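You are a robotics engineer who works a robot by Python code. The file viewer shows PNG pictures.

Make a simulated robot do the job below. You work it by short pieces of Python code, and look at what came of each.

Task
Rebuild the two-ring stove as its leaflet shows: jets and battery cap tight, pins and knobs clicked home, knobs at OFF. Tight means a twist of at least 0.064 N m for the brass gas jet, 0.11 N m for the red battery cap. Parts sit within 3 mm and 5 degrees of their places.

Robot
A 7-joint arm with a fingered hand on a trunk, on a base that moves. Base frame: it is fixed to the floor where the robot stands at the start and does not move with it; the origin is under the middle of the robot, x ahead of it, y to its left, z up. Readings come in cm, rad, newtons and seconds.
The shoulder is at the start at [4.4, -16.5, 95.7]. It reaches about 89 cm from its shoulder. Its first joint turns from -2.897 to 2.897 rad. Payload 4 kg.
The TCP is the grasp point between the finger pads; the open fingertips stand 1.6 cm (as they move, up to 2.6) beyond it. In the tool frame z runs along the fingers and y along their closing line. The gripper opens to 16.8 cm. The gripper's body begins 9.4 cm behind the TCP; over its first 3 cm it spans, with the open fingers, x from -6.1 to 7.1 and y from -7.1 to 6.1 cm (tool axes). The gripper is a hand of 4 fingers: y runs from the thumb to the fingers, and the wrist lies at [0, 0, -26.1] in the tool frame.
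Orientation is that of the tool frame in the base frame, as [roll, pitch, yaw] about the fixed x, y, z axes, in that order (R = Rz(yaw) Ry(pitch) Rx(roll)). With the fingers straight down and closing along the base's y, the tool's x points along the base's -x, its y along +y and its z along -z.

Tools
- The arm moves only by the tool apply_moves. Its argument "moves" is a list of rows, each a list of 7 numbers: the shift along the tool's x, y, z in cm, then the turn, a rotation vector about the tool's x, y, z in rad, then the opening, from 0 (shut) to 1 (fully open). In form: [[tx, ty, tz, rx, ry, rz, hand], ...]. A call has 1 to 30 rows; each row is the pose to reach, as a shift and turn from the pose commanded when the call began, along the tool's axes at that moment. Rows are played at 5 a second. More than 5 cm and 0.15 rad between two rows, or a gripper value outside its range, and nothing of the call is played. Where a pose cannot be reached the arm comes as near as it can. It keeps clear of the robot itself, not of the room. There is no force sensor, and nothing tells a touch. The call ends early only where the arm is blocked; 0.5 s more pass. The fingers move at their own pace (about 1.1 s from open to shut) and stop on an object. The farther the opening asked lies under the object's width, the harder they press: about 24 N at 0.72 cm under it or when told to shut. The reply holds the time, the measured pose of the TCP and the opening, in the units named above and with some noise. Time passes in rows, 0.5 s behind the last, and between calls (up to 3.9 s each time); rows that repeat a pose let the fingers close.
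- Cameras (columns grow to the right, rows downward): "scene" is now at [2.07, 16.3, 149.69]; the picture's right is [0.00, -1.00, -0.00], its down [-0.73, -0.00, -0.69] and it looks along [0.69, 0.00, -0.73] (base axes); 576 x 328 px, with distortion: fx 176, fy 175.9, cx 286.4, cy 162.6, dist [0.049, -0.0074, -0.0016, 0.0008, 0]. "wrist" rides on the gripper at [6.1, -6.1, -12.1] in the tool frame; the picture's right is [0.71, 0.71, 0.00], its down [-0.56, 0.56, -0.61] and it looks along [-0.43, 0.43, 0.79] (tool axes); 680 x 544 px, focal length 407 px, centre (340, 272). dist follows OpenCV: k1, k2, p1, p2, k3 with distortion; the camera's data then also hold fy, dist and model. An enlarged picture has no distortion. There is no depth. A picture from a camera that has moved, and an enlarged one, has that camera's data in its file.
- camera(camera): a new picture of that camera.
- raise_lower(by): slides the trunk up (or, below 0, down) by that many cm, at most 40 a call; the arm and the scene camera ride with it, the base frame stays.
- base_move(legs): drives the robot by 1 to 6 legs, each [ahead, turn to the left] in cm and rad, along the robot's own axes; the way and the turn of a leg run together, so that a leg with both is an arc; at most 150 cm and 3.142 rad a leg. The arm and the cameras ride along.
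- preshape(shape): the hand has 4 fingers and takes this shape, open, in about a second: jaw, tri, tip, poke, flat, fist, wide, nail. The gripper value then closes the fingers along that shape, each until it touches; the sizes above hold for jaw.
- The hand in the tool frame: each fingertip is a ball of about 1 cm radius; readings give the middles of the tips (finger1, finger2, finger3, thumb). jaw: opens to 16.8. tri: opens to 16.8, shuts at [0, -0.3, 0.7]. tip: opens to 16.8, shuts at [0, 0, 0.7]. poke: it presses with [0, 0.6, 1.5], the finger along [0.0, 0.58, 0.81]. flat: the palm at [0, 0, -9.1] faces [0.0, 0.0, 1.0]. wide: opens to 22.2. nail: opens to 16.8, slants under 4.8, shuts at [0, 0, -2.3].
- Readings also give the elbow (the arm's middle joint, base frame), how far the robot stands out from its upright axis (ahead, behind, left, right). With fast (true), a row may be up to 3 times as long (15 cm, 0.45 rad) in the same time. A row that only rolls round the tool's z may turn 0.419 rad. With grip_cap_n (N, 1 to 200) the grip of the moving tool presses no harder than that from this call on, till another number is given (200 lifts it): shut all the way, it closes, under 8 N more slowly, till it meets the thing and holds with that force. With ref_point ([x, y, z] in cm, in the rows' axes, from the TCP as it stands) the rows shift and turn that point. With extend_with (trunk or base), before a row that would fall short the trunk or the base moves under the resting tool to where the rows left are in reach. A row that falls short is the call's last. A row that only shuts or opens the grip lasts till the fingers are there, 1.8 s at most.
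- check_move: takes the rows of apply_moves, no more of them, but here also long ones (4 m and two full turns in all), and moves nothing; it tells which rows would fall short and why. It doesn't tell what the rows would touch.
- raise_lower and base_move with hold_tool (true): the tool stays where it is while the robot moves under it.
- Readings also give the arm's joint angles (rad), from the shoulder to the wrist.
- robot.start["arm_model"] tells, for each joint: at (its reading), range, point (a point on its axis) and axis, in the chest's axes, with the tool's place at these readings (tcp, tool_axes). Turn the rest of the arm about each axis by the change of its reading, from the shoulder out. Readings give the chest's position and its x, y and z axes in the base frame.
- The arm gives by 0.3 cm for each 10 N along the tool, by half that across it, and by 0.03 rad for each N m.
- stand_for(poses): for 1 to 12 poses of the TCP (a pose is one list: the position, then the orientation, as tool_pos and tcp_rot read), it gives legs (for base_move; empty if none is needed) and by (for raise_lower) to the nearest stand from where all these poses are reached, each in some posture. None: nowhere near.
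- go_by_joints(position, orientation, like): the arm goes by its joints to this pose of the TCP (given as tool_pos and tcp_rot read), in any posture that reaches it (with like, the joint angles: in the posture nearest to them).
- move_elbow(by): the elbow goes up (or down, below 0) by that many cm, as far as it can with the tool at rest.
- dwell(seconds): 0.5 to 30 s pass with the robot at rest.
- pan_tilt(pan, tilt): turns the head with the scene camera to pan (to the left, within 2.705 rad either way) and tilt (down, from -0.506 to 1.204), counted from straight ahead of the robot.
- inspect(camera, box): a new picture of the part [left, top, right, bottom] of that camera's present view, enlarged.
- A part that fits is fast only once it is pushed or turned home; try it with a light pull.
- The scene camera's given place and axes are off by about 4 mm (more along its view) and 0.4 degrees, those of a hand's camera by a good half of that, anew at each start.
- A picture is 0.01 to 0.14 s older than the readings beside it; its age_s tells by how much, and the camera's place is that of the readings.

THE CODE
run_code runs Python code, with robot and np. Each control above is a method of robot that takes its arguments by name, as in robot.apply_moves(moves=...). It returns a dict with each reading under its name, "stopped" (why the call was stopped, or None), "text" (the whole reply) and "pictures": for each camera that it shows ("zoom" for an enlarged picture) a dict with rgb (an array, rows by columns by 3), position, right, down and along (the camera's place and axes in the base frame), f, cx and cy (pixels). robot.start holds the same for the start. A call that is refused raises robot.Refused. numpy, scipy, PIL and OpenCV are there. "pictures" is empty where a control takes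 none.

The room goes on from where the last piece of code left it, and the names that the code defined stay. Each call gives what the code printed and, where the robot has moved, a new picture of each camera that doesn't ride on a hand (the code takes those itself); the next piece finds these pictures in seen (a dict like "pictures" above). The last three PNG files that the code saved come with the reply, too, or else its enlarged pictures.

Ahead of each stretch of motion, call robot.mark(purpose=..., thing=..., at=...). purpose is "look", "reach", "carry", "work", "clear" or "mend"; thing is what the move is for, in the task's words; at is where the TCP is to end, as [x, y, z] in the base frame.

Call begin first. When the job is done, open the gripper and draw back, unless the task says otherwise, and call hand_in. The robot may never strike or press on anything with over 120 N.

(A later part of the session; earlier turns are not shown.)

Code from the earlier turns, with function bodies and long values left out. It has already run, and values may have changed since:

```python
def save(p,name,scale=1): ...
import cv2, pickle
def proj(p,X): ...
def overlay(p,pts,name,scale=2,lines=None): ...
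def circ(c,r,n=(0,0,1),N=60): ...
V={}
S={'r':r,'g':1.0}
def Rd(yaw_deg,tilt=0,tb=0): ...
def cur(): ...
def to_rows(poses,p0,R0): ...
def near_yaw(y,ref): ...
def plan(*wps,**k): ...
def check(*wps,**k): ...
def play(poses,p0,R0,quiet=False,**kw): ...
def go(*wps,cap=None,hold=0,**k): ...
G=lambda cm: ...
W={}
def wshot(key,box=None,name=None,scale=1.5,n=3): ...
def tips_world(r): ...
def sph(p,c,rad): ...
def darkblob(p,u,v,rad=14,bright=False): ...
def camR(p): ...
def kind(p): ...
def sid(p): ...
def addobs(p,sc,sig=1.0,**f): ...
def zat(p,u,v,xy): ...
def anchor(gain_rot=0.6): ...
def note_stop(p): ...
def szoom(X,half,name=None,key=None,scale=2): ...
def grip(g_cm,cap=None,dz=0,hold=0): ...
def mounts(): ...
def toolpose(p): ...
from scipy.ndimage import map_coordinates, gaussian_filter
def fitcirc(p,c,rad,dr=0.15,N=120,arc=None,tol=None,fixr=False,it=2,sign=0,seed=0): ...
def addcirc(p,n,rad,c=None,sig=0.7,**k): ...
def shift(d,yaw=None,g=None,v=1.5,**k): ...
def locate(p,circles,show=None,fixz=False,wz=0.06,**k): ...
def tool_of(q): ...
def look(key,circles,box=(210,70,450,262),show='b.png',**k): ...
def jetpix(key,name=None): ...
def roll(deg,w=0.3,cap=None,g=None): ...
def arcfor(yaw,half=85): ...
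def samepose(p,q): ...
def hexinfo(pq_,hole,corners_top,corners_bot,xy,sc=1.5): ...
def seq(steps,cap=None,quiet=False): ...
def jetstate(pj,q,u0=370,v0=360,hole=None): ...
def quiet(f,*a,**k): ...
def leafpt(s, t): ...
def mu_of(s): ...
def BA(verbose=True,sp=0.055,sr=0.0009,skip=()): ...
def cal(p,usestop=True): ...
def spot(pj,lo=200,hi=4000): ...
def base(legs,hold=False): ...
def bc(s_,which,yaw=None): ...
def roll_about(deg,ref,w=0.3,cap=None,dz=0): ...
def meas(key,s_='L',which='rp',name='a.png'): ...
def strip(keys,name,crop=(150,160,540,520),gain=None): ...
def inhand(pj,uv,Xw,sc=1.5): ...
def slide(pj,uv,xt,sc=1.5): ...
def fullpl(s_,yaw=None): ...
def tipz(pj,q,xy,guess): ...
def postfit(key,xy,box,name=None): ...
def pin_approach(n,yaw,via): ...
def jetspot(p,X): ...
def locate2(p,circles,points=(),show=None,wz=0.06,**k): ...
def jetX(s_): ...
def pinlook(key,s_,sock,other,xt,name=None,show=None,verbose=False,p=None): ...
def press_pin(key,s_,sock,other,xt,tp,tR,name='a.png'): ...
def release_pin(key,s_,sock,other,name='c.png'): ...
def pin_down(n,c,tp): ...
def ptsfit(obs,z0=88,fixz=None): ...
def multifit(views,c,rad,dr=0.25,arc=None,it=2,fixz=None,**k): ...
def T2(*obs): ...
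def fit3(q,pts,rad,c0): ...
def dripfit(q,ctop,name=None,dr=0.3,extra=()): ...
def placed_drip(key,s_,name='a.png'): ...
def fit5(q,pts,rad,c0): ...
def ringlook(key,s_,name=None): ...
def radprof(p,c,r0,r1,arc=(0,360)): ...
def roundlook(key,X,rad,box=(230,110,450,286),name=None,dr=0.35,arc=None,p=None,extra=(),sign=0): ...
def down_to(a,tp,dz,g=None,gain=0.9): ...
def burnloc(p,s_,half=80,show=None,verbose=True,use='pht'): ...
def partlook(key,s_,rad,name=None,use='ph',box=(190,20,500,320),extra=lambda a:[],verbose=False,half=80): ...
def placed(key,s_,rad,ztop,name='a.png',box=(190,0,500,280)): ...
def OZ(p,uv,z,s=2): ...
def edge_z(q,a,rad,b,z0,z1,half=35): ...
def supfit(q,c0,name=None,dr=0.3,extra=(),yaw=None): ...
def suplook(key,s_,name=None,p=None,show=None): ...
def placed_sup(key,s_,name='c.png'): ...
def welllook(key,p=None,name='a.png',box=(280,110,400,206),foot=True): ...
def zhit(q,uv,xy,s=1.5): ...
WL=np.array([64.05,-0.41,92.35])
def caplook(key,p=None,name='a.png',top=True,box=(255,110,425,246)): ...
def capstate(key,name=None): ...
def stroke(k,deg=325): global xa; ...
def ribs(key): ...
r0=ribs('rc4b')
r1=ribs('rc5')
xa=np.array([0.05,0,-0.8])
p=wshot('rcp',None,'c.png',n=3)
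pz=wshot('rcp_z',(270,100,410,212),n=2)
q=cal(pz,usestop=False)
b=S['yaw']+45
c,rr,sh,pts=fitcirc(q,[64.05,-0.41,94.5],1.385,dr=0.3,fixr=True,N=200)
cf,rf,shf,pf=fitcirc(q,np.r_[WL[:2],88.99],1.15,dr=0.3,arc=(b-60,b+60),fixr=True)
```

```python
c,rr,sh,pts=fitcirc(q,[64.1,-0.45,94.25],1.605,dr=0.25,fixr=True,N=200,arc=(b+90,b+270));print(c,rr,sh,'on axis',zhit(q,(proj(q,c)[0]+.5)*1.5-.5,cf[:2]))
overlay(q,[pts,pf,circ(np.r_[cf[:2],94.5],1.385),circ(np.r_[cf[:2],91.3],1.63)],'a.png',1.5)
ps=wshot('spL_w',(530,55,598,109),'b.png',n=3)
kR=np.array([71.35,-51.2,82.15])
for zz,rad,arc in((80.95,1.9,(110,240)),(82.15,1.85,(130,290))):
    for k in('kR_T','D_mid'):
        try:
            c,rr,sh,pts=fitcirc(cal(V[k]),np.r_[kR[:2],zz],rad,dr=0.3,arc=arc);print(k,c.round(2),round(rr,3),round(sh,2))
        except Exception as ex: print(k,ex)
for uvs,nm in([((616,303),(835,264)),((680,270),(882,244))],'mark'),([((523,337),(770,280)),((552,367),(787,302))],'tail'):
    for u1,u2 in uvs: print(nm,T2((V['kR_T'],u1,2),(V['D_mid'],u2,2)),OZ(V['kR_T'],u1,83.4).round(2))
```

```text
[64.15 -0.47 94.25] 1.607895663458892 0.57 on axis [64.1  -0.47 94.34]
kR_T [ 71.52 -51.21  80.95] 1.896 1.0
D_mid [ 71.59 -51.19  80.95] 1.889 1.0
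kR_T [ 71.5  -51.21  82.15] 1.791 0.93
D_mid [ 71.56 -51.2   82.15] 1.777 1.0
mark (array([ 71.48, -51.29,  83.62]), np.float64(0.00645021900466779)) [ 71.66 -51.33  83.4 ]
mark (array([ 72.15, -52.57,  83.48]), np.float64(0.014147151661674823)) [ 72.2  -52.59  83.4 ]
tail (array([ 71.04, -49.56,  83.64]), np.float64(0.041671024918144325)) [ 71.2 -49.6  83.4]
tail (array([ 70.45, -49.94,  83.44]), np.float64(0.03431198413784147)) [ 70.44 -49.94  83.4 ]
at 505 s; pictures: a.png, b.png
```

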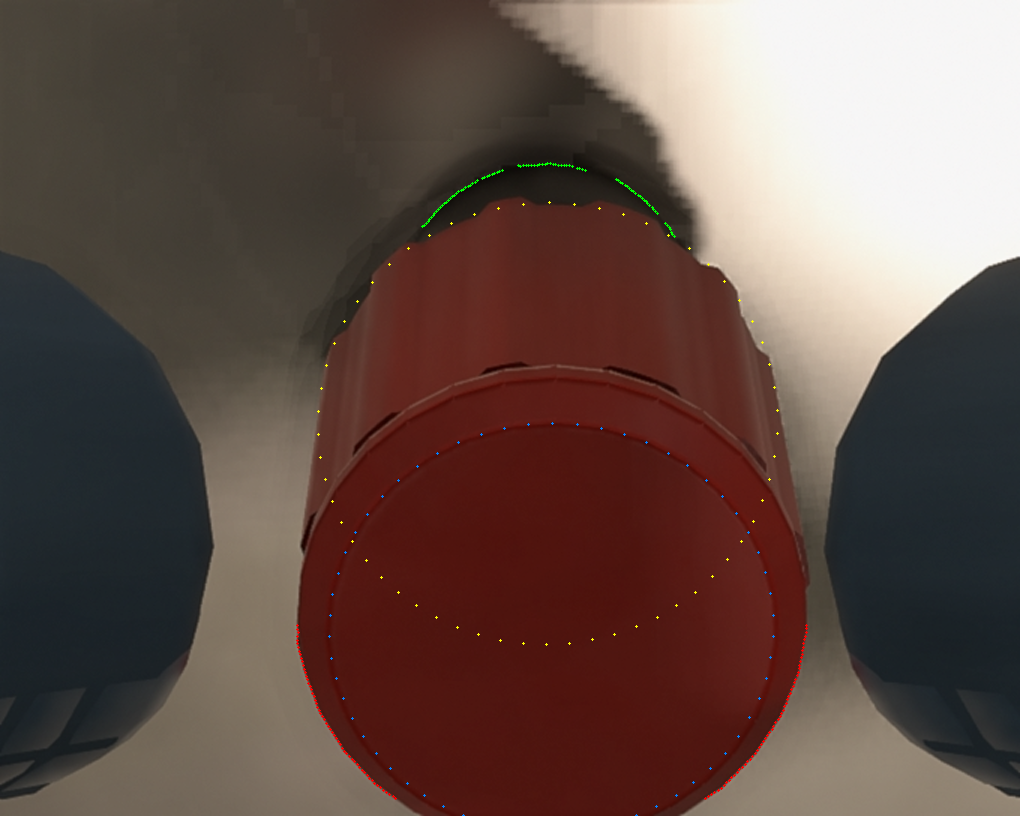

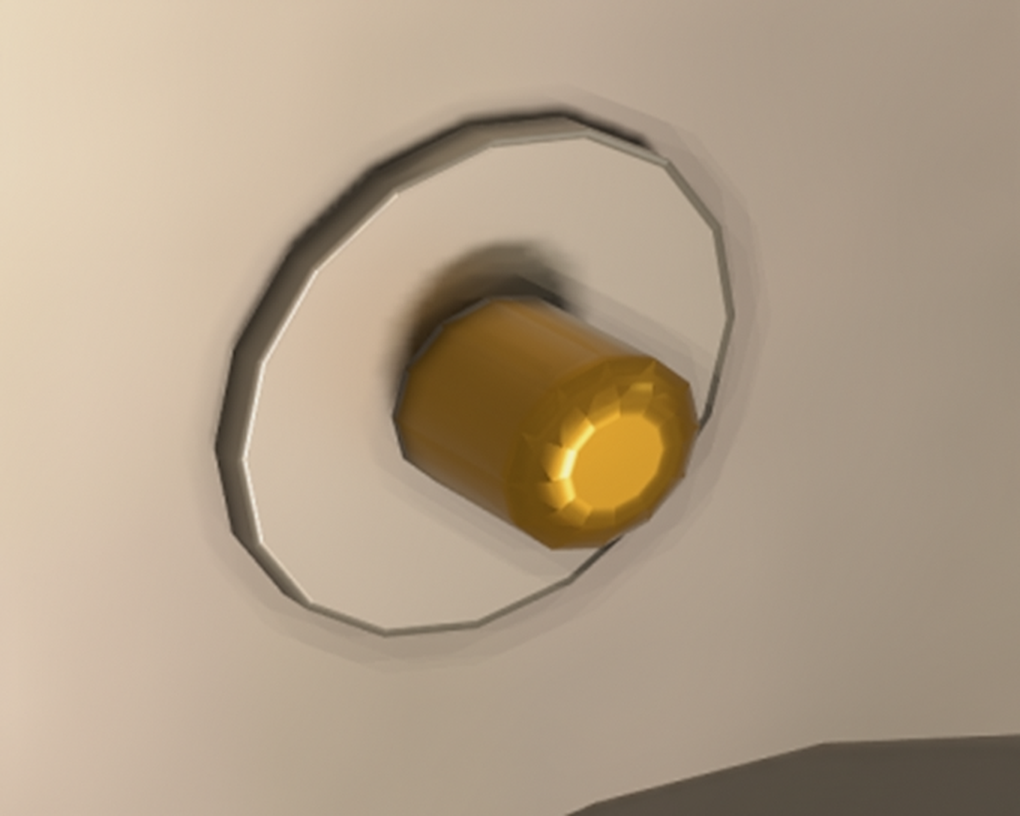

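```python
q=cal(W['spL_w'],usestop=False)
c,rr,sh,pts=fitcirc(q,[63.17,11.08,89.2],0.9,dr=0.25);print('collar',c,rr,sh)
o=OZ(W['spL_w'],(617,461),90.2,1.5);print('top',o,zhit(q,(617,461),c[:2]))
kR=np.array([71.52,-51.2,82.15])
robot.mark(purpose='reach',thing='knob',at=[71.52,-51.2,82.5])
r=go(([64.8,-5,100],127,G(5.0)),([68.5,-24,99],141,G(5.0)),([71,-45,93.5],156,G(5.0)),([kR[0],kR[1],87.0],158.2,G(5.0)))
p=wshot('kRa',(250,125,430,269),'a.png',n=3);note_stop(p)
```

```text
collar [63.16 11.   89.2 ] 0.7771812911625662 0.7916666666666666
top [63.17 10.99 90.2 ] [63.17 10.99 90.2 ]
t 508.7 tcp [71.56, -50.96, 86.69] rot [3.141, -0.006, 2.761] yaw 158.2 w 5.04 stopped None
  q [1.808, -0.881, 0.632, 1.689, -0.003, 0.826, -1.26] chest [16.39, -38.86, 110.67] shoulder [ 29.91 -47.89] elbow [48.08, -49.14, 129.76]
  tips [[3.46, -0.12, 0.61], [0.08, 3.41, 0.68], [-3.5, -0.01, 0.67], [0.0, -3.47, 0.68]]
at 509 s; pictures: scene, a.png
```

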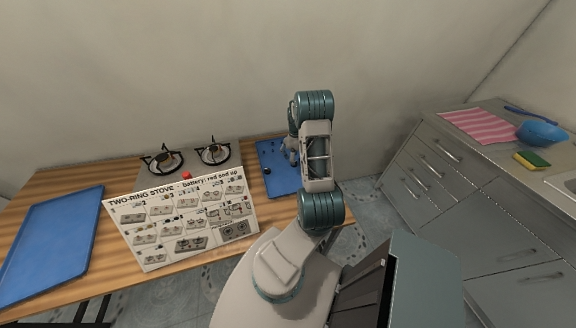

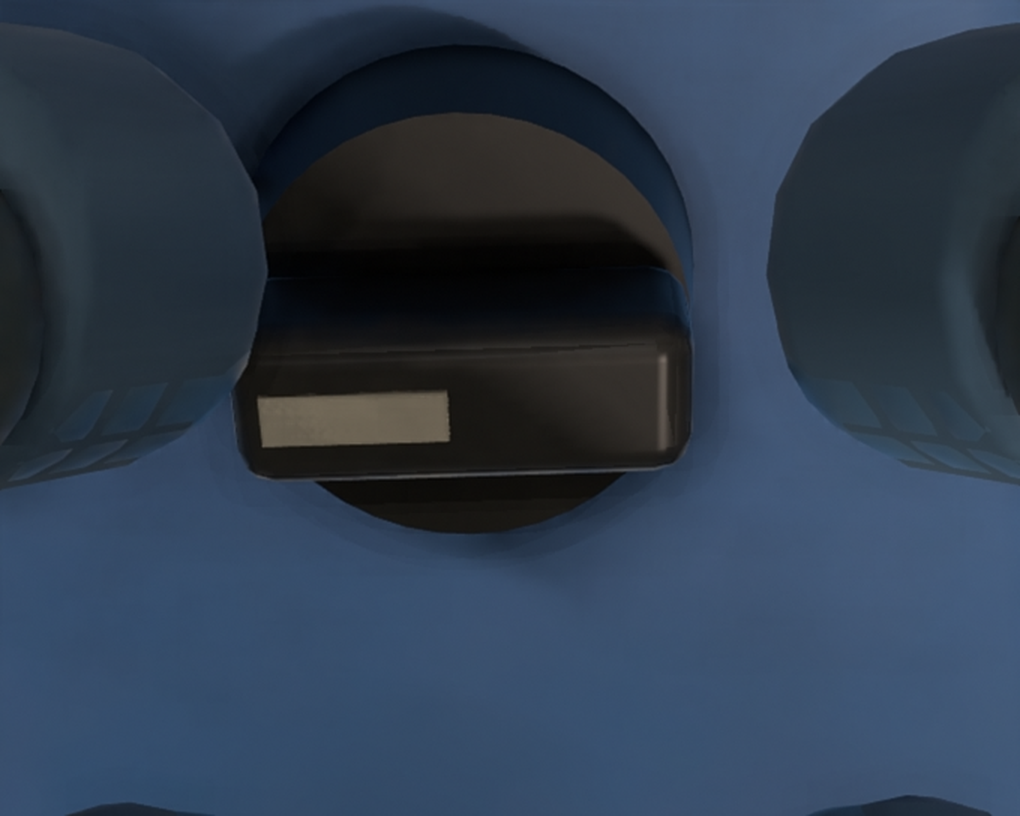

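```python
def markfit(q,c,zm):
    "centre and bearing of the white mark on the plane z=zm near the knob centre c"
    g=np.arange(-2.0,2.0,0.01);X,Y=np.meshgrid(g,g);P=np.c_[X.ravel()+c[0],Y.ravel()+c[1],np.full(X.size,zm)];uv=proj(q,P)
    im=q['rgb'].astype(float).mean(2);val=map_coordinates(im,[uv[:,1],uv[:,0]],order=1,mode='constant').reshape(X.shape)
    bl=map_coordinates(q['rgb'][...,2].astype(float)-q['rgb'][...,0],[uv[:,1],uv[:,0]],order=1,mode='constant').reshape(X.shape)
    val[(np.hypot(X,Y)>1.9)|(bl>8)]=0;best=None
    for th in np.percentile(val[val>0],99)*np.array([0.62,0.75,0.85]):
        n,lab,st,cen=cv2.connectedComponentsWithStats((val>th).astype(np.uint8))
        for i in range(1,n):
            if not 3500<st[i,4]<7500: continue
            pts=np.c_[X[lab==i],Y[lab==i]];m=pts.mean(0);w,v=np.linalg.eigh(np.cov((pts-m).T));u=v[:,1]*np.sign(v[:,1]@m);L,Wd=np.sqrt(12*w[::-1])
            sc=abs(L-1.4)+abs(Wd-0.4)*2
            if best is None or sc<best[0]: best=(sc,m,np.degrees(np.arctan2(u[1],u[0])),L,Wd,m@u,u[0]*m[1]-u[1]*m[0])
    print('mark: bearing %.2f size %.2f x %.2f, along %.2f across %.2f'%best[2:]);return best[2],np.r_[best[1]+c[:2],zm]
q=cal(p);tp,tR=tool_of(q);b=S['yaw']+45
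c,rr,sh,pts=fitcirc(q,kR,1.79,dr=0.25,N=200);print('top',c,rr,sh,c-tp)
cb,rb,shb,pb=fitcirc(q,c-[0,0,1.2],1.9,dr=0.2,arc=(b-50,b+80));print('foot',cb,rb,shb)
for zm in (83.35,83.45,83.55): markfit(q,c,zm)
overlay(q,[pts,pb],'a.png',1.5)
```

```text
top [ 71.63 -51.35  82.15] 1.7893072988728107 0.69 [ 0.07 -0.43 -4.58]
foot [ 71.63 -51.35  80.95] 1.8795315846328462 0.875
mark: bearing -65.35 size 1.40 x 0.40, along 0.81 across 0.07
mark: bearing -65.39 size 1.39 x 0.40, along 0.80 across 0.02
mark: bearing -65.27 size 1.39 x 0.40, along 0.79 across -0.03
at 509 s; pictures: a.png
```

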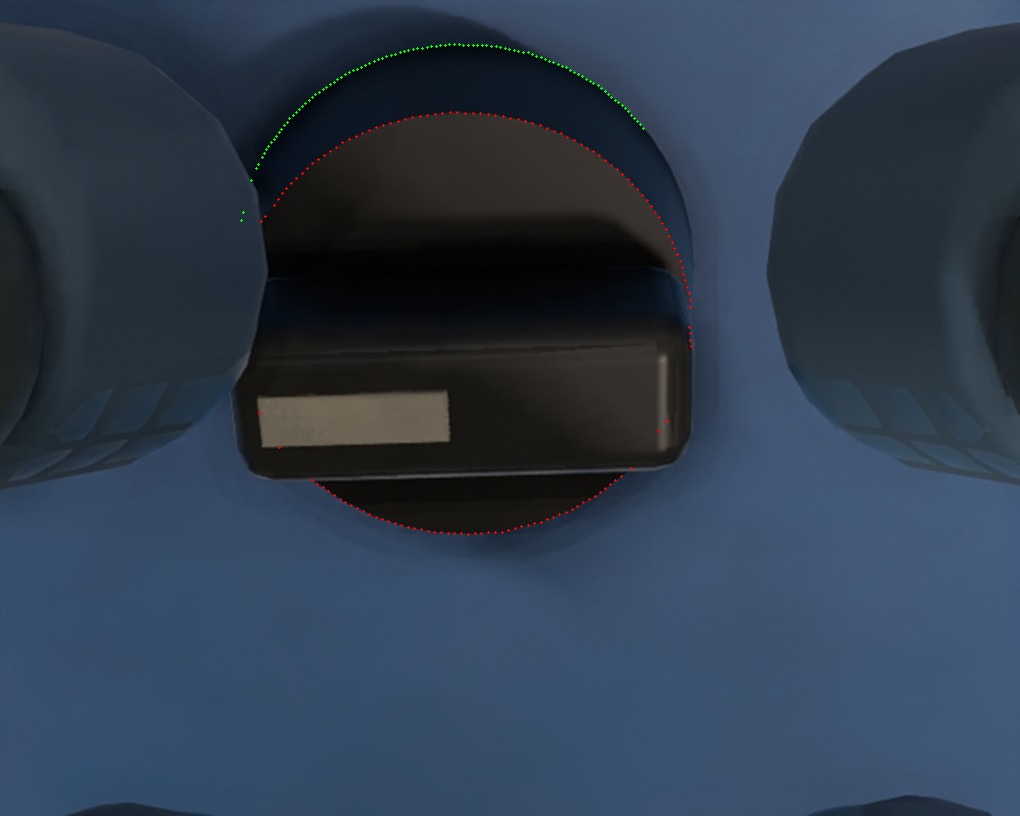

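```python
d=np.r_[(c-tp)[:2]*0.8,c[2]+0.5-tp[2]];p0=S['cmd'][0].copy()
r=go((p0+[d[0],d[1],d[2]*0.45],159.7,G(5.0)),(p0+d,159.7,G(5.0)),v=1.7)
def knoblook(key,c0,name=None,box=(240,150,440,310),dr=0.3):
    p=wshot(key,box,n=3);note_stop(p);q=cal(p,usestop=False);tp,tR=tool_of(q)
    c,rr,sh,pts=fitcirc(q,c0,1.79,dr=dr,fixr=True,N=240);a,e=fit3(q,pts,1.79,c);tl=fit5(q,pts,1.79,a)[1]
    print('knob',a.round(2),'minus tool',(a-tp).round(2),'in hand',(tR.T@(a-tp)).round(2),'(z fixed',(tR.T@(c-tp)).round(2),') share %.2f rms %.3f'%(sh,e),'tilt',tl.round(1))
    be,m=markfit(q,a,a[2]+1.33);ya=np.degrees(np.arctan2(tR[1,0],tR[0,0]));print('   yaw %.2f, yaw-mark %.2f'%(ya%360,(ya-be)%360),'act-cmd',(tp-S['cmd'][0]).round(2))
    if name: overlay(q,[pts,np.array([m])],name,1.5)
    return a,tp,tR,be,q
a,tp,tR,be,q=knoblook('kRb',c,'b.png')
d=a-tp+[0,0,0.38];print(d);assert np.linalg.norm(d)<0.55
r=seq(([('d',[d[0]*0.7,d[1]*0.7,d[2]])] if np.linalg.norm(d)>0.1 else [])+[('g',0),('h',1)],cap=7)
a,tp,tR,be,q=knoblook('kRc',a,'a.png');xa=tR.T@(a-tp)
```

```text
t 509.8 tcp [71.51, -51.43, 82.85] rot [3.14, -0.006, 2.784] yaw 159.5 w 5.04 stopped None
  q [1.805, -0.864, 0.726, 1.686, -0.003, 0.733, -1.299] chest [16.34, -38.87, 110.68] shoulder [ 29.9  -47.87] elbow [49.73, -49.54, 128.18]
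  tips [[3.46, -0.12, 0.61], [0.08, 3.41, 0.68], [-3.5, -0.01, 0.67], [0.0, -3.47, 0.68]]
knob [ 71.54 -51.24  82.07] minus tool [ 0.09  0.19 -0.78] in hand [-0.02  0.21  0.78] (z fixed [0.01 0.17 0.7 ] ) share 0.69 rms 0.004 tilt [-0.1  0. ]
mark: bearing -65.24 size 1.39 x 0.40, along 0.80 across 0.01
   yaw 159.53, yaw-mark 224.77 act-cmd [-0.12  0.11 -0.07]
[ 0.09  0.19 -0.4 ]
t 511.4 tcp [71.54, -51.38, 82.37] rot [3.14, -0.004, 2.784] yaw 159.5 w 3.1 stopped None
  q [1.801, -0.864, 0.737, 1.686, -0.002, 0.723, -1.297] chest [16.37, -38.94, 110.62] shoulder [ 29.99 -47.9 ] elbow [49.97, -49.36, 127.58]
  tips [[2.47, -0.02, 0.63], [-0.03, 2.63, 0.7], [-2.64, 0.03, 0.67], [-0.01, -2.46, 0.71]]
knob [ 71.51 -51.34  82.08] minus tool [-0.01  0.02 -0.35] in hand [0.02 0.02 0.35] (z fixed [0.01 0.02 0.37] ) share 0.51 rms 0.005 tilt [-0.1  0.1]
mark: bearing -65.17 size 1.39 x 0.40, along 0.80 across 0.01
   yaw 159.52, yaw-mark 224.68 act-cmd [-0.11  0.05 -0.09]
at 511 s; pictures: scene, b.png, a.png
```

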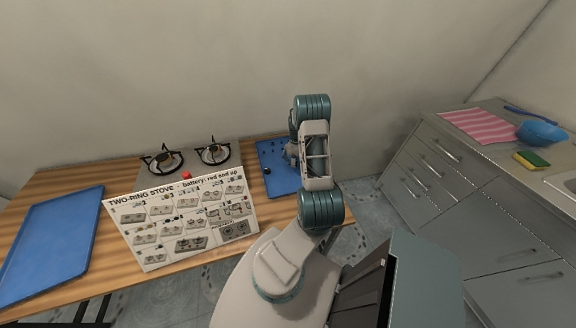

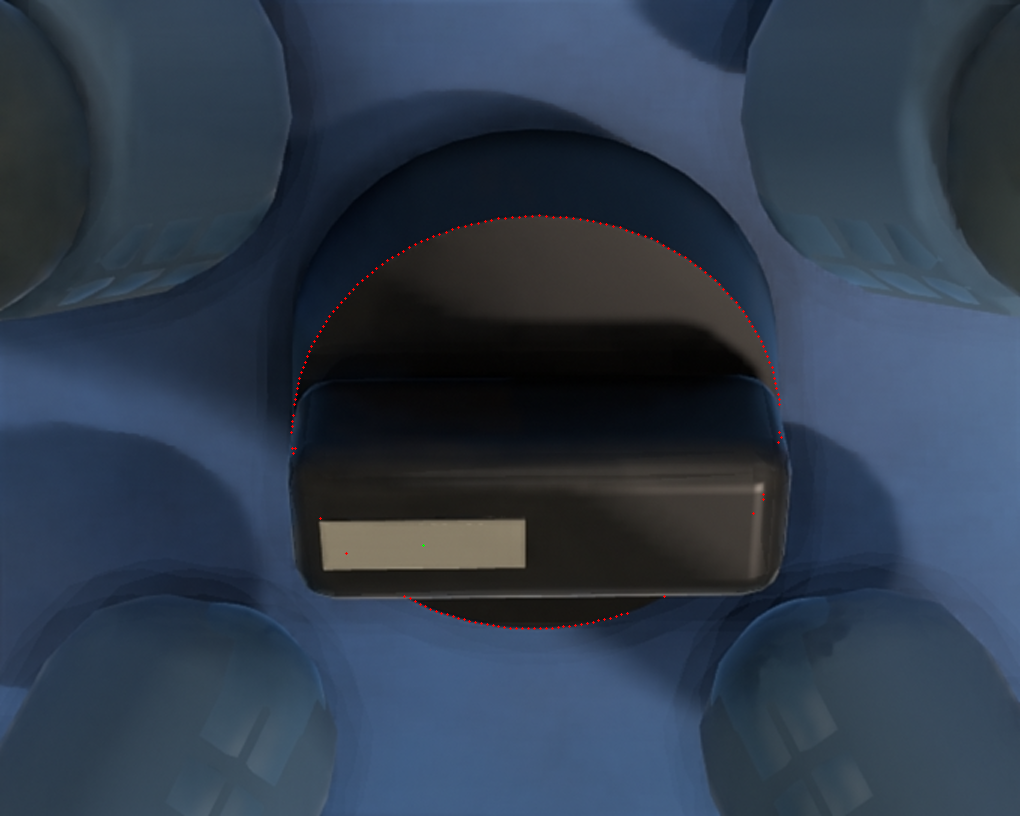

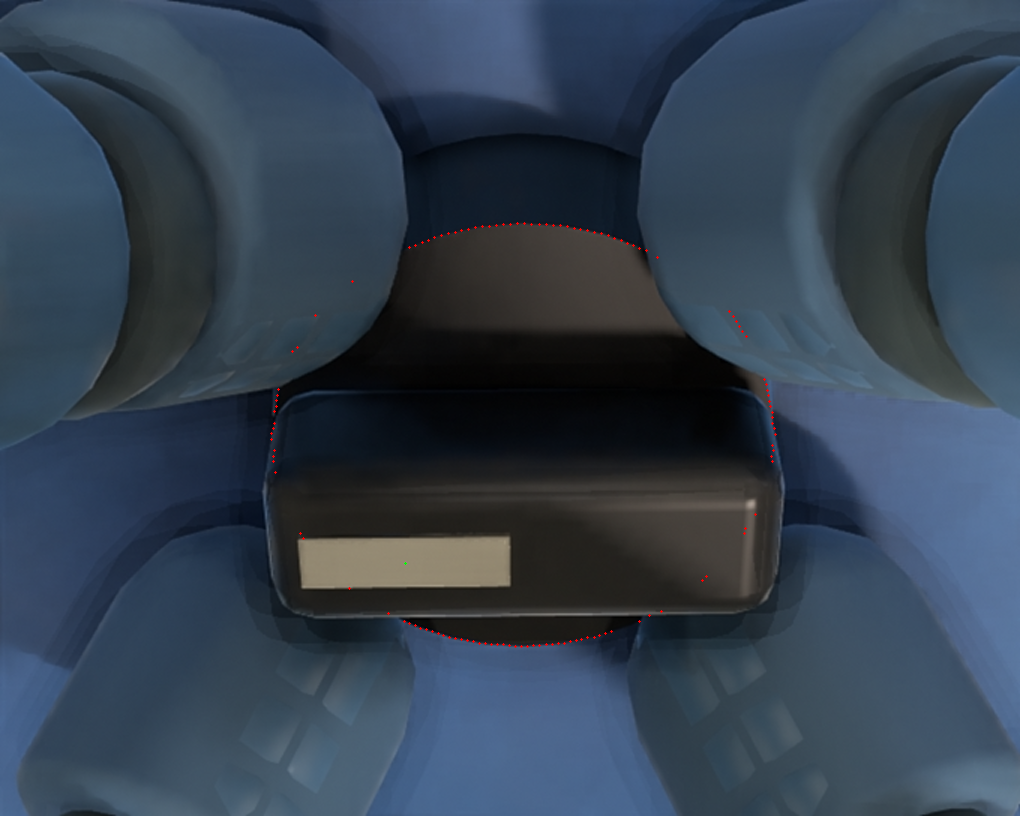

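```python
SP={'L':np.array([63.17,11.02,90.2]),'R':np.array([64.93,-11.86,90.2])}
robot.mark(purpose='carry',thing='knob',at=[63.17,11.02,90.8])
p0=S['cmd'][0].copy()
r=go((p0+[0,0,1.6],159.7,0),v=1.0,cap=12)
tp,tR=cur();a,tp,tR,be,q=knoblook('kRl',tp+tR@xa,'b.png');xa=tR.T@(a-tp);assert xa[2]<0.5
yw=229.1;tg=np.r_[(SP['L']-Rd(yw)@xa)[:2],96.5]
r=go((p0+[-0.2,1.0,7],163,0),([69.5,-30,97.5],187,0),([66.5,-9,99.8],212,0),(tg+[0.3,-3.5,2.9],227,0),(tg+[0,-0.3,1.2],yw,0),(tg,yw,0),v=3.7,cap=12)
tp,tR=cur();a,tp,tR,be,q=knoblook('kRd',tp+tR@xa,'b.png')
p=wshot('kRd_s',(295,105,385,177),'a.png',n=3)
```

```text
t 512.4 tcp [71.58, -51.35, 84.01] rot [3.14, -0.004, 2.784] yaw 159.5 w 3.12 stopped None
  q [1.799, -0.86, 0.695, 1.691, -0.003, 0.759, -1.297] chest [16.39, -38.94, 110.61] shoulder [ 30.03 -47.88] elbow [49.57, -49.56, 128.5]
  tips [[2.41, -0.01, 0.66], [-0.03, 2.63, 0.7], [-2.55, 0.02, 0.66], [0.05, -2.43, 0.59]]
knob [ 71.55 -51.38  83.69] minus tool [-0.02  0.02 -0.34] in hand [0.03 0.01 0.34] (z fixed [0.01 0.02 0.37] ) share 0.45 rms 0.006 tilt [-0.   0.2]
mark: bearing -64.78 size 1.39 x 0.40, along 0.77 across -0.00
   yaw 159.48, yaw-mark 224.26 act-cmd [-0.06  0.01 -0.09]
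t 517.2 tcp [63.12, 11.08, 96.68] rot [3.138, 0.002, -2.284] yaw 229.1 w 3.09 stopped None
  q [0.735, -0.904, 0.838, 0.955, -0.012, 1.344, -1.395] chest [16.38, -38.94, 110.89] shoulder [ 36.81 -32.47] elbow [48.27, -13.7, 125.7]
  tips [[2.41, -0.01, 0.66], [-0.08, 2.48, 0.76], [-2.5, -0.03, 0.58], [0.05, -2.43, 0.59]]
knob [63.1  10.9  96.48] minus tool [-0.04 -0.09 -0.27] in hand [ 0.09 -0.03  0.27] (z fixed [0.03 0.03 0.41] ) share 0.40 rms 0.007 tilt [-0.  -0.2]
mark: bearing 5.29 size 1.37 x 0.40, along 0.79 across -0.04
   yaw 229.15, yaw-mark 223.86 act-cmd [-0.06 -0.05  0.25]
at 517 s; pictures: scene, b.png, a.png
```

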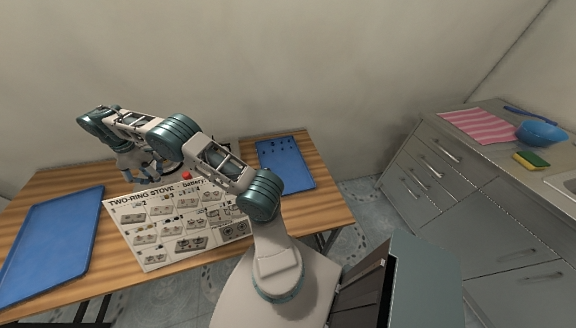

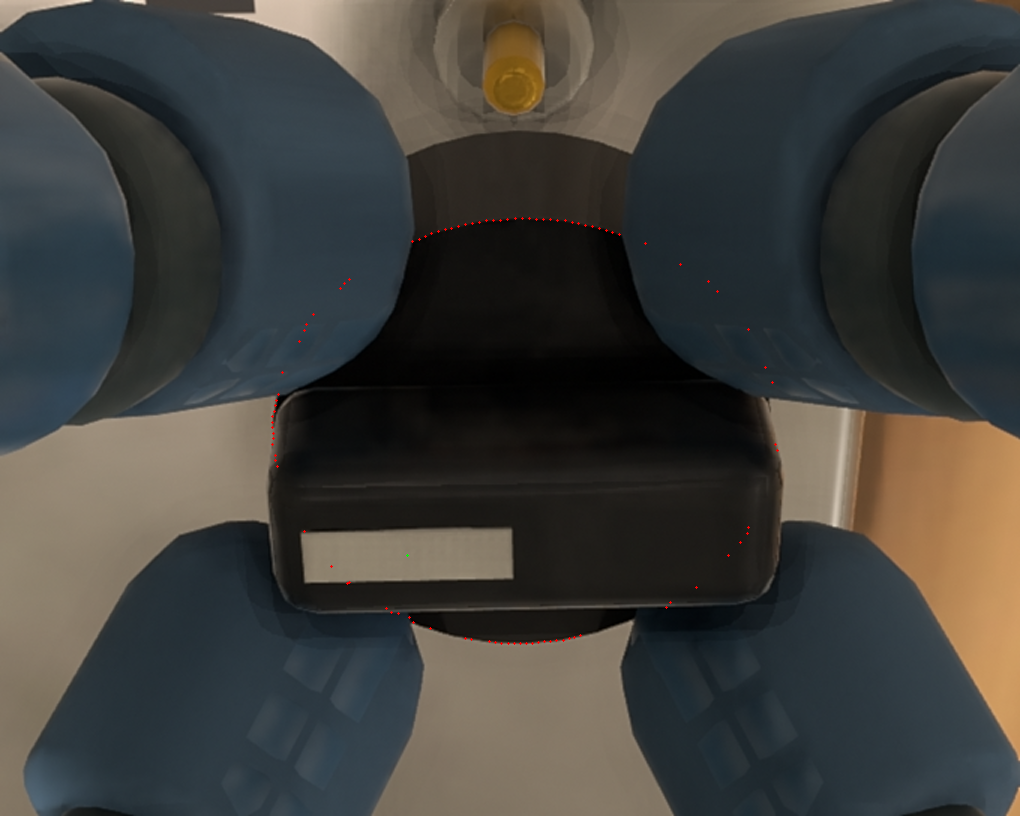

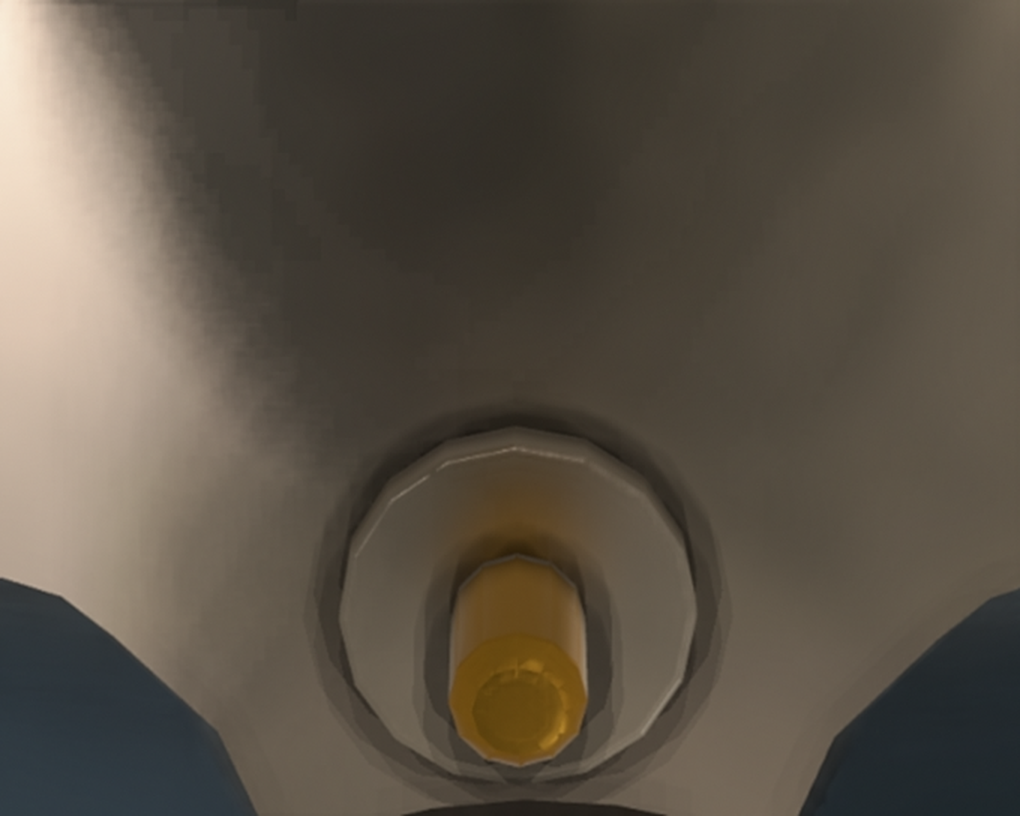

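```python
xa=np.array([0.04,0.0,0.36]);xf=xa+[0,0,1.2]
def spinlook(key,s_,p=None,name='a.png',top=True,half=75,box=(290,125,390,205)):
    if p is None: p=wshot(key,box,n=3);note_stop(p)
    q=cal(p,usestop=False);tp,tR=tool_of(q);b=S['yaw']+45
    c,rr,sh,pts=fitcirc(q,np.r_[SP[s_][:2],89.0],0.79,dr=0.3,arc=(b-half,b+half),fixr=True,sign=-1);L=[pts];s='collar foot %s r %.3f %.2f'%(c.round(2),rr,sh)
    if top:
        ct,rt,st,pt=fitcirc(q,np.r_[c[:2],90.07],0.295,dr=0.12,arc=(b+95,b+265),fixr=True);L.append(pt);s+=' | top %s r %.3f %.2f'%(ct.round(2),rt,st)
    e=tp+tR@xf-np.r_[c[:2],90.2];print(s,'| knob foot - spindle top',e.round(2),'act-cmd',(tp-S['cmd'][0]).round(2))
    overlay(q,L,name,1.5);return e,tp,tR,c
e,tp,tR,c=spinlook('kRd_s','L',W['kRd_s'],'b.png')
p0=S['cmd'][0].copy();yw=228.3
r=go((p0+[-e[0]*0.8,-e[1]*0.8,-1.0],yw,0),(p0+[-e[0]*0.8,-e[1]*0.8,2.3-e[2]],yw,0),v=1.0,cap=12)
e,tp,tR,c=spinlook('kRe','L',top=False,half=50)
```

```text
collar foot [63.17 11.03 89.  ] r 0.786 0.98 | top [63.16 11.03 90.07] r 0.292 1.01 | knob foot - spindle top [-0.06 -0.06  4.99] act-cmd [-0.06 -0.05  0.25]
t 518.5 tcp [63.2, 11.02, 94.11] rot [3.139, 0.001, -2.294] yaw 228.6 w 3.08 stopped None
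  q [0.749, -0.92, 0.874, 0.99, -0.009, 1.274, -1.386] chest [16.38, -38.92, 110.89] shoulder [ 36.83 -32.68] elbow [48.66, -13.72, 124.78]
  tips [[2.41, -0.01, 0.66], [-0.08, 2.48, 0.76], [-2.41, -0.06, 0.6], [0.05, -2.43, 0.59]]
collar foot [63.1  11.16 89.  ] r 0.791 0.89 | knob foot - spindle top [ 0.02 -0.17  2.35] act-cmd [-0.09 -0.08  0.3 ]
at 519 s; pictures: scene, b.png, a.png
```

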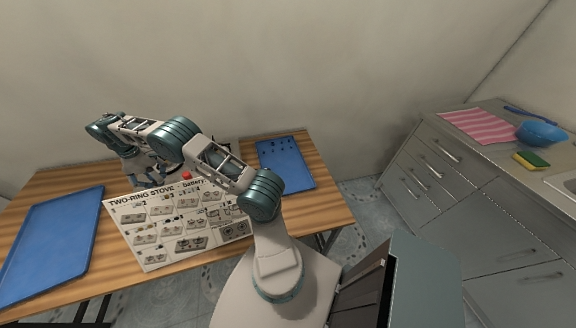

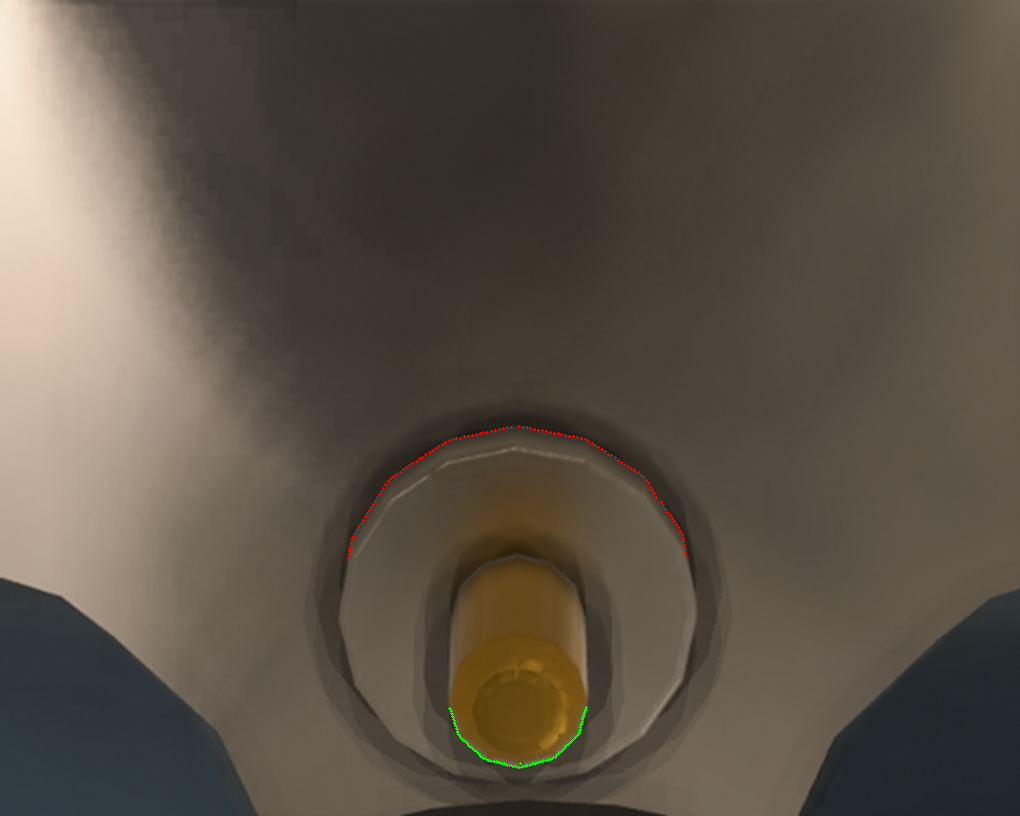

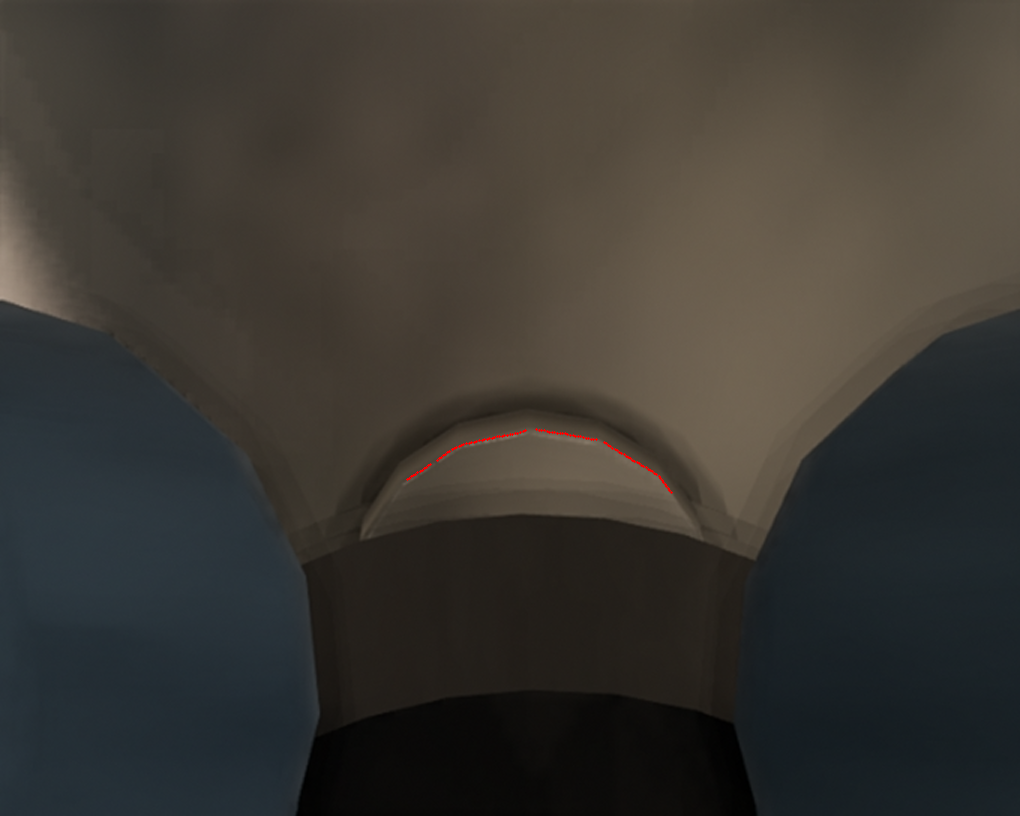

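```python
p=wshot('k1h',None,'a.png',1.5,n=3)
szoom(np.array([63.2,11.0,91.0]),8,'b.png','k1s')
a,tp,tR,be,q=knoblook('k1h2',np.array([63.2,11.0,93.7]),'c.png')
```

```text
knob [63.13 10.93 93.8 ] minus tool [-0.02 -0.08 -0.3 ] in hand [ 0.07 -0.04  0.3 ] (z fixed [0.02 0.01 0.41] ) share 0.42 rms 0.007 tilt [-0.4 -0.2]
mark: bearing 4.94 size 1.37 x 0.40, along 0.76 across -0.04
   yaw 228.58, yaw-mark 223.64 act-cmd [-0.09 -0.08  0.3 ]
at 519 s; pictures: a.png, b.png, c.png
```

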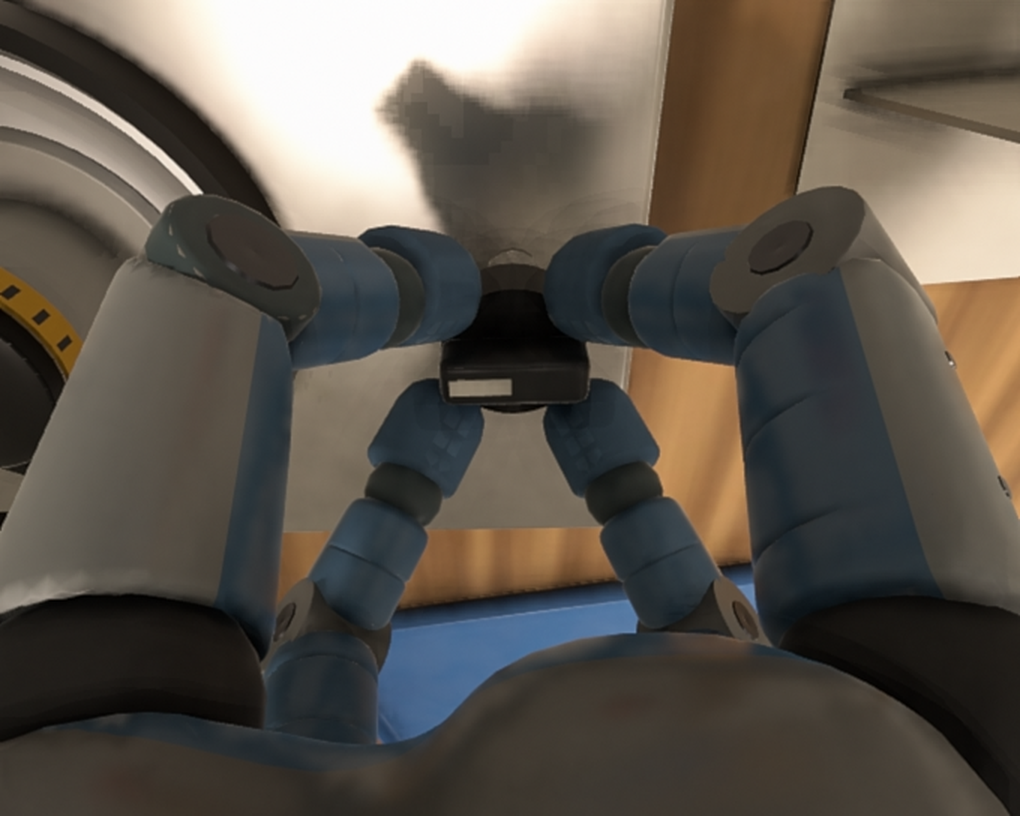

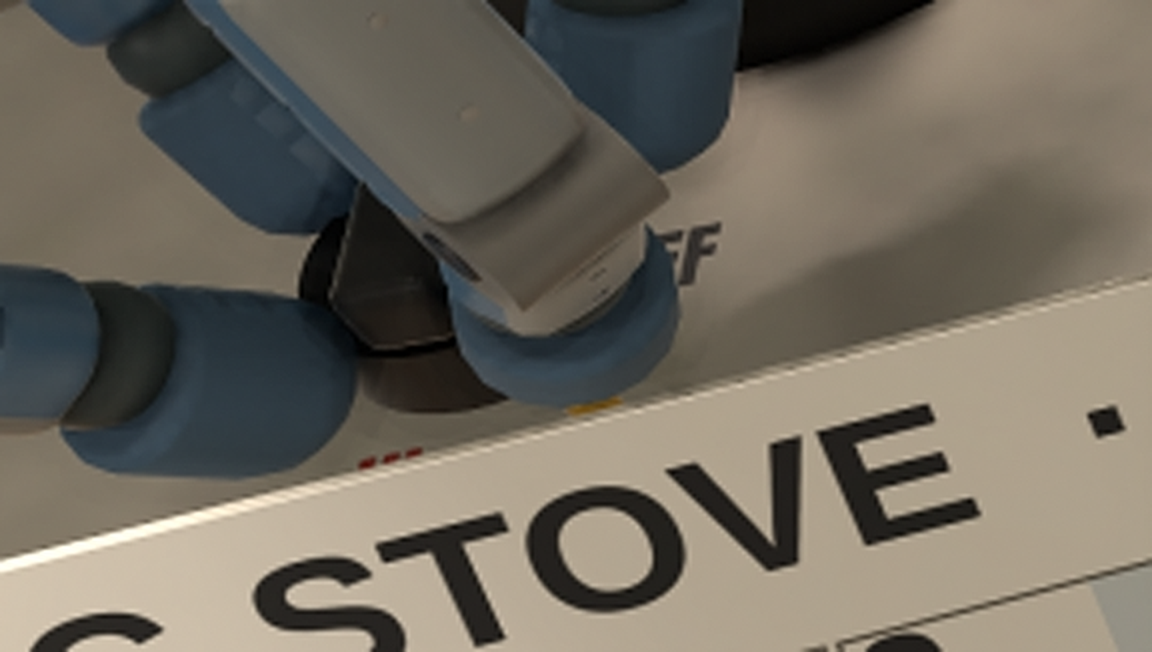

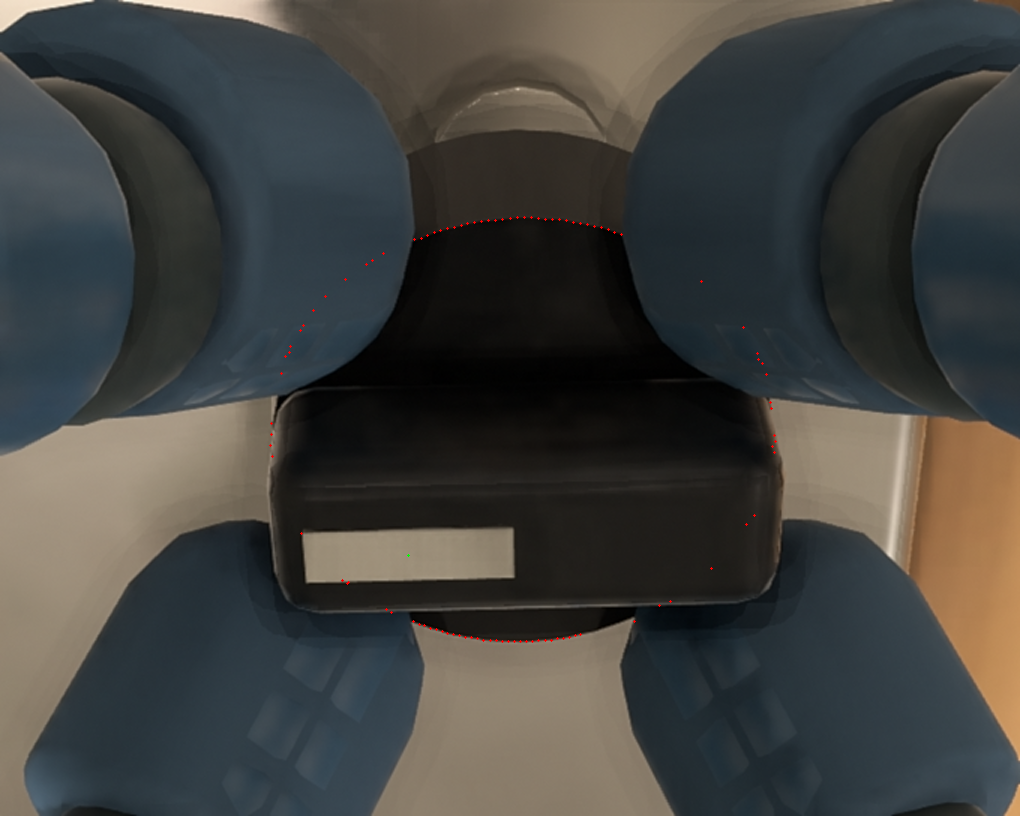

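```python
robot.mark(purpose='carry',thing='left knob',at=[63.2,11.08,91.3])
seq([('d',[0.02,0.06,-1.4],1.4),('d',[0,0,-0.8],0.8),('d',[0,0,-0.65],0.35)])
a,tp,tR,be,q=knoblook('k1i',np.array([63.17,11.02,90.95]),'c.png')
print(tp)
```

```text
t 520.0 tcp [63.25, 11.06, 91.08] rot [3.14, 0.0, -2.293] yaw 228.6 w 3.13 stopped None
  q [0.752, -0.925, 0.92, 1.012, -0.007, 1.21, -1.388] chest [16.36, -38.96, 110.89] shoulder [ 36.82 -32.77] elbow [48.78, -12.86, 123.76]
  tips [[2.38, 0.06, 0.49], [-0.05, 2.53, 0.53], [-2.41, -0.06, 0.6], [0.05, -2.43, 0.59]]
knob [63.19 11.1  91.11] minus tool [-0.05  0.03  0.1 ] in hand [ 0.01  0.06 -0.1 ] (z fixed [-0.07  0.14  0.06] ) share 0.36 rms 0.007 tilt [0.1 0.1]
mark: bearing 4.36 size 1.33 x 0.39, along 0.76 across -0.46
   yaw 228.57, yaw-mark 224.21 act-cmd [-0.02 -0.08  0.05]
[63.24 11.07 91.01]
at 520 s; pictures: scene, c.png
```

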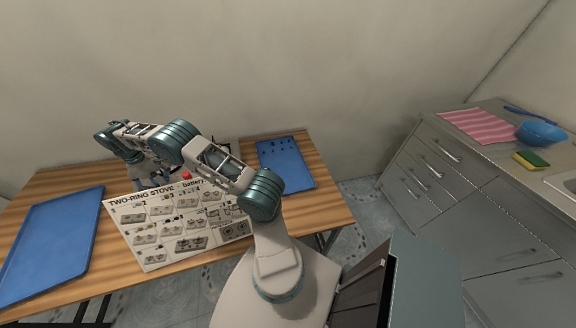

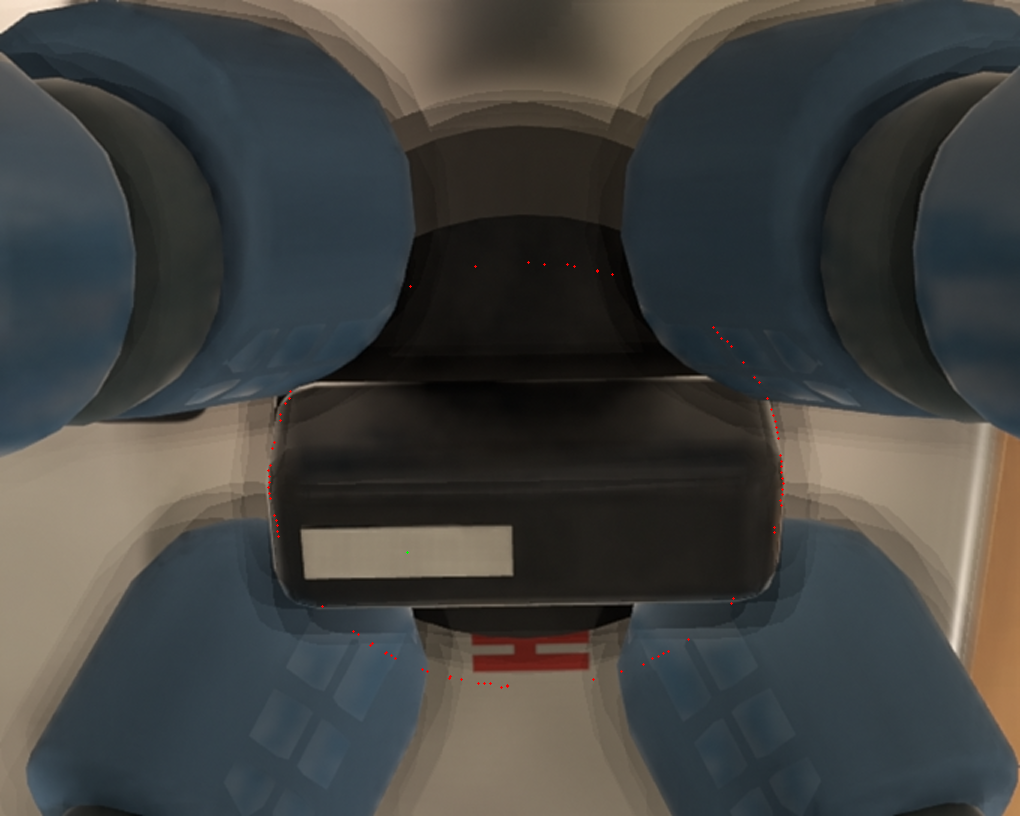

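```python
robot.mark(purpose='work',thing='left knob',at=[63.2,11.05,90.7])
seq([('d',[0,0,-0.95],0.24)],cap=20)
tp=np.array(S['r']['tool_pos']);print('act-cmd',(tp-S['cmd'][0]).round(2))
p=wshot('k1j0',(240,150,440,310),n=3);note_stop(p);q=cal(p,usestop=False);tp,tR=tool_of(q)
a,tp,tR,be,q=knoblook('k1j',tp+tR@xa,'c.png')
print(tp)
```

```text
t 521.3 tcp [63.12, 11.1, 90.8] rot [3.139, 0.004, -2.291] yaw 228.7 w 3.26 stopped None
  q [0.754, -0.925, 0.925, 1.016, -0.007, 1.197, -1.388] chest [16.24, -39.03, 110.76] shoulder [ 36.71 -32.86] elbow [48.68, -12.81, 123.83]
  tips [[2.52, -0.05, 0.46], [-0.05, 2.53, 0.53], [-2.41, -0.06, 0.6], [0.05, -2.43, 0.59]]
act-cmd [-0.14 -0.04  0.79]
knob [63.07 11.   90.4 ] minus tool [-0.07 -0.05 -0.36] in hand [0.09 0.01 0.36] (z fixed [0.08 0.02 0.36] ) share 0.46 rms 0.006 tilt [-0.3  0. ]
mark: bearing 4.08 size 1.39 x 0.40, along 0.80 across 0.01
   yaw 228.70, yaw-mark 224.63 act-cmd [-0.12 -0.09  0.75]
[63.14 11.05 90.76]
at 521 s; pictures: scene, c.png
```

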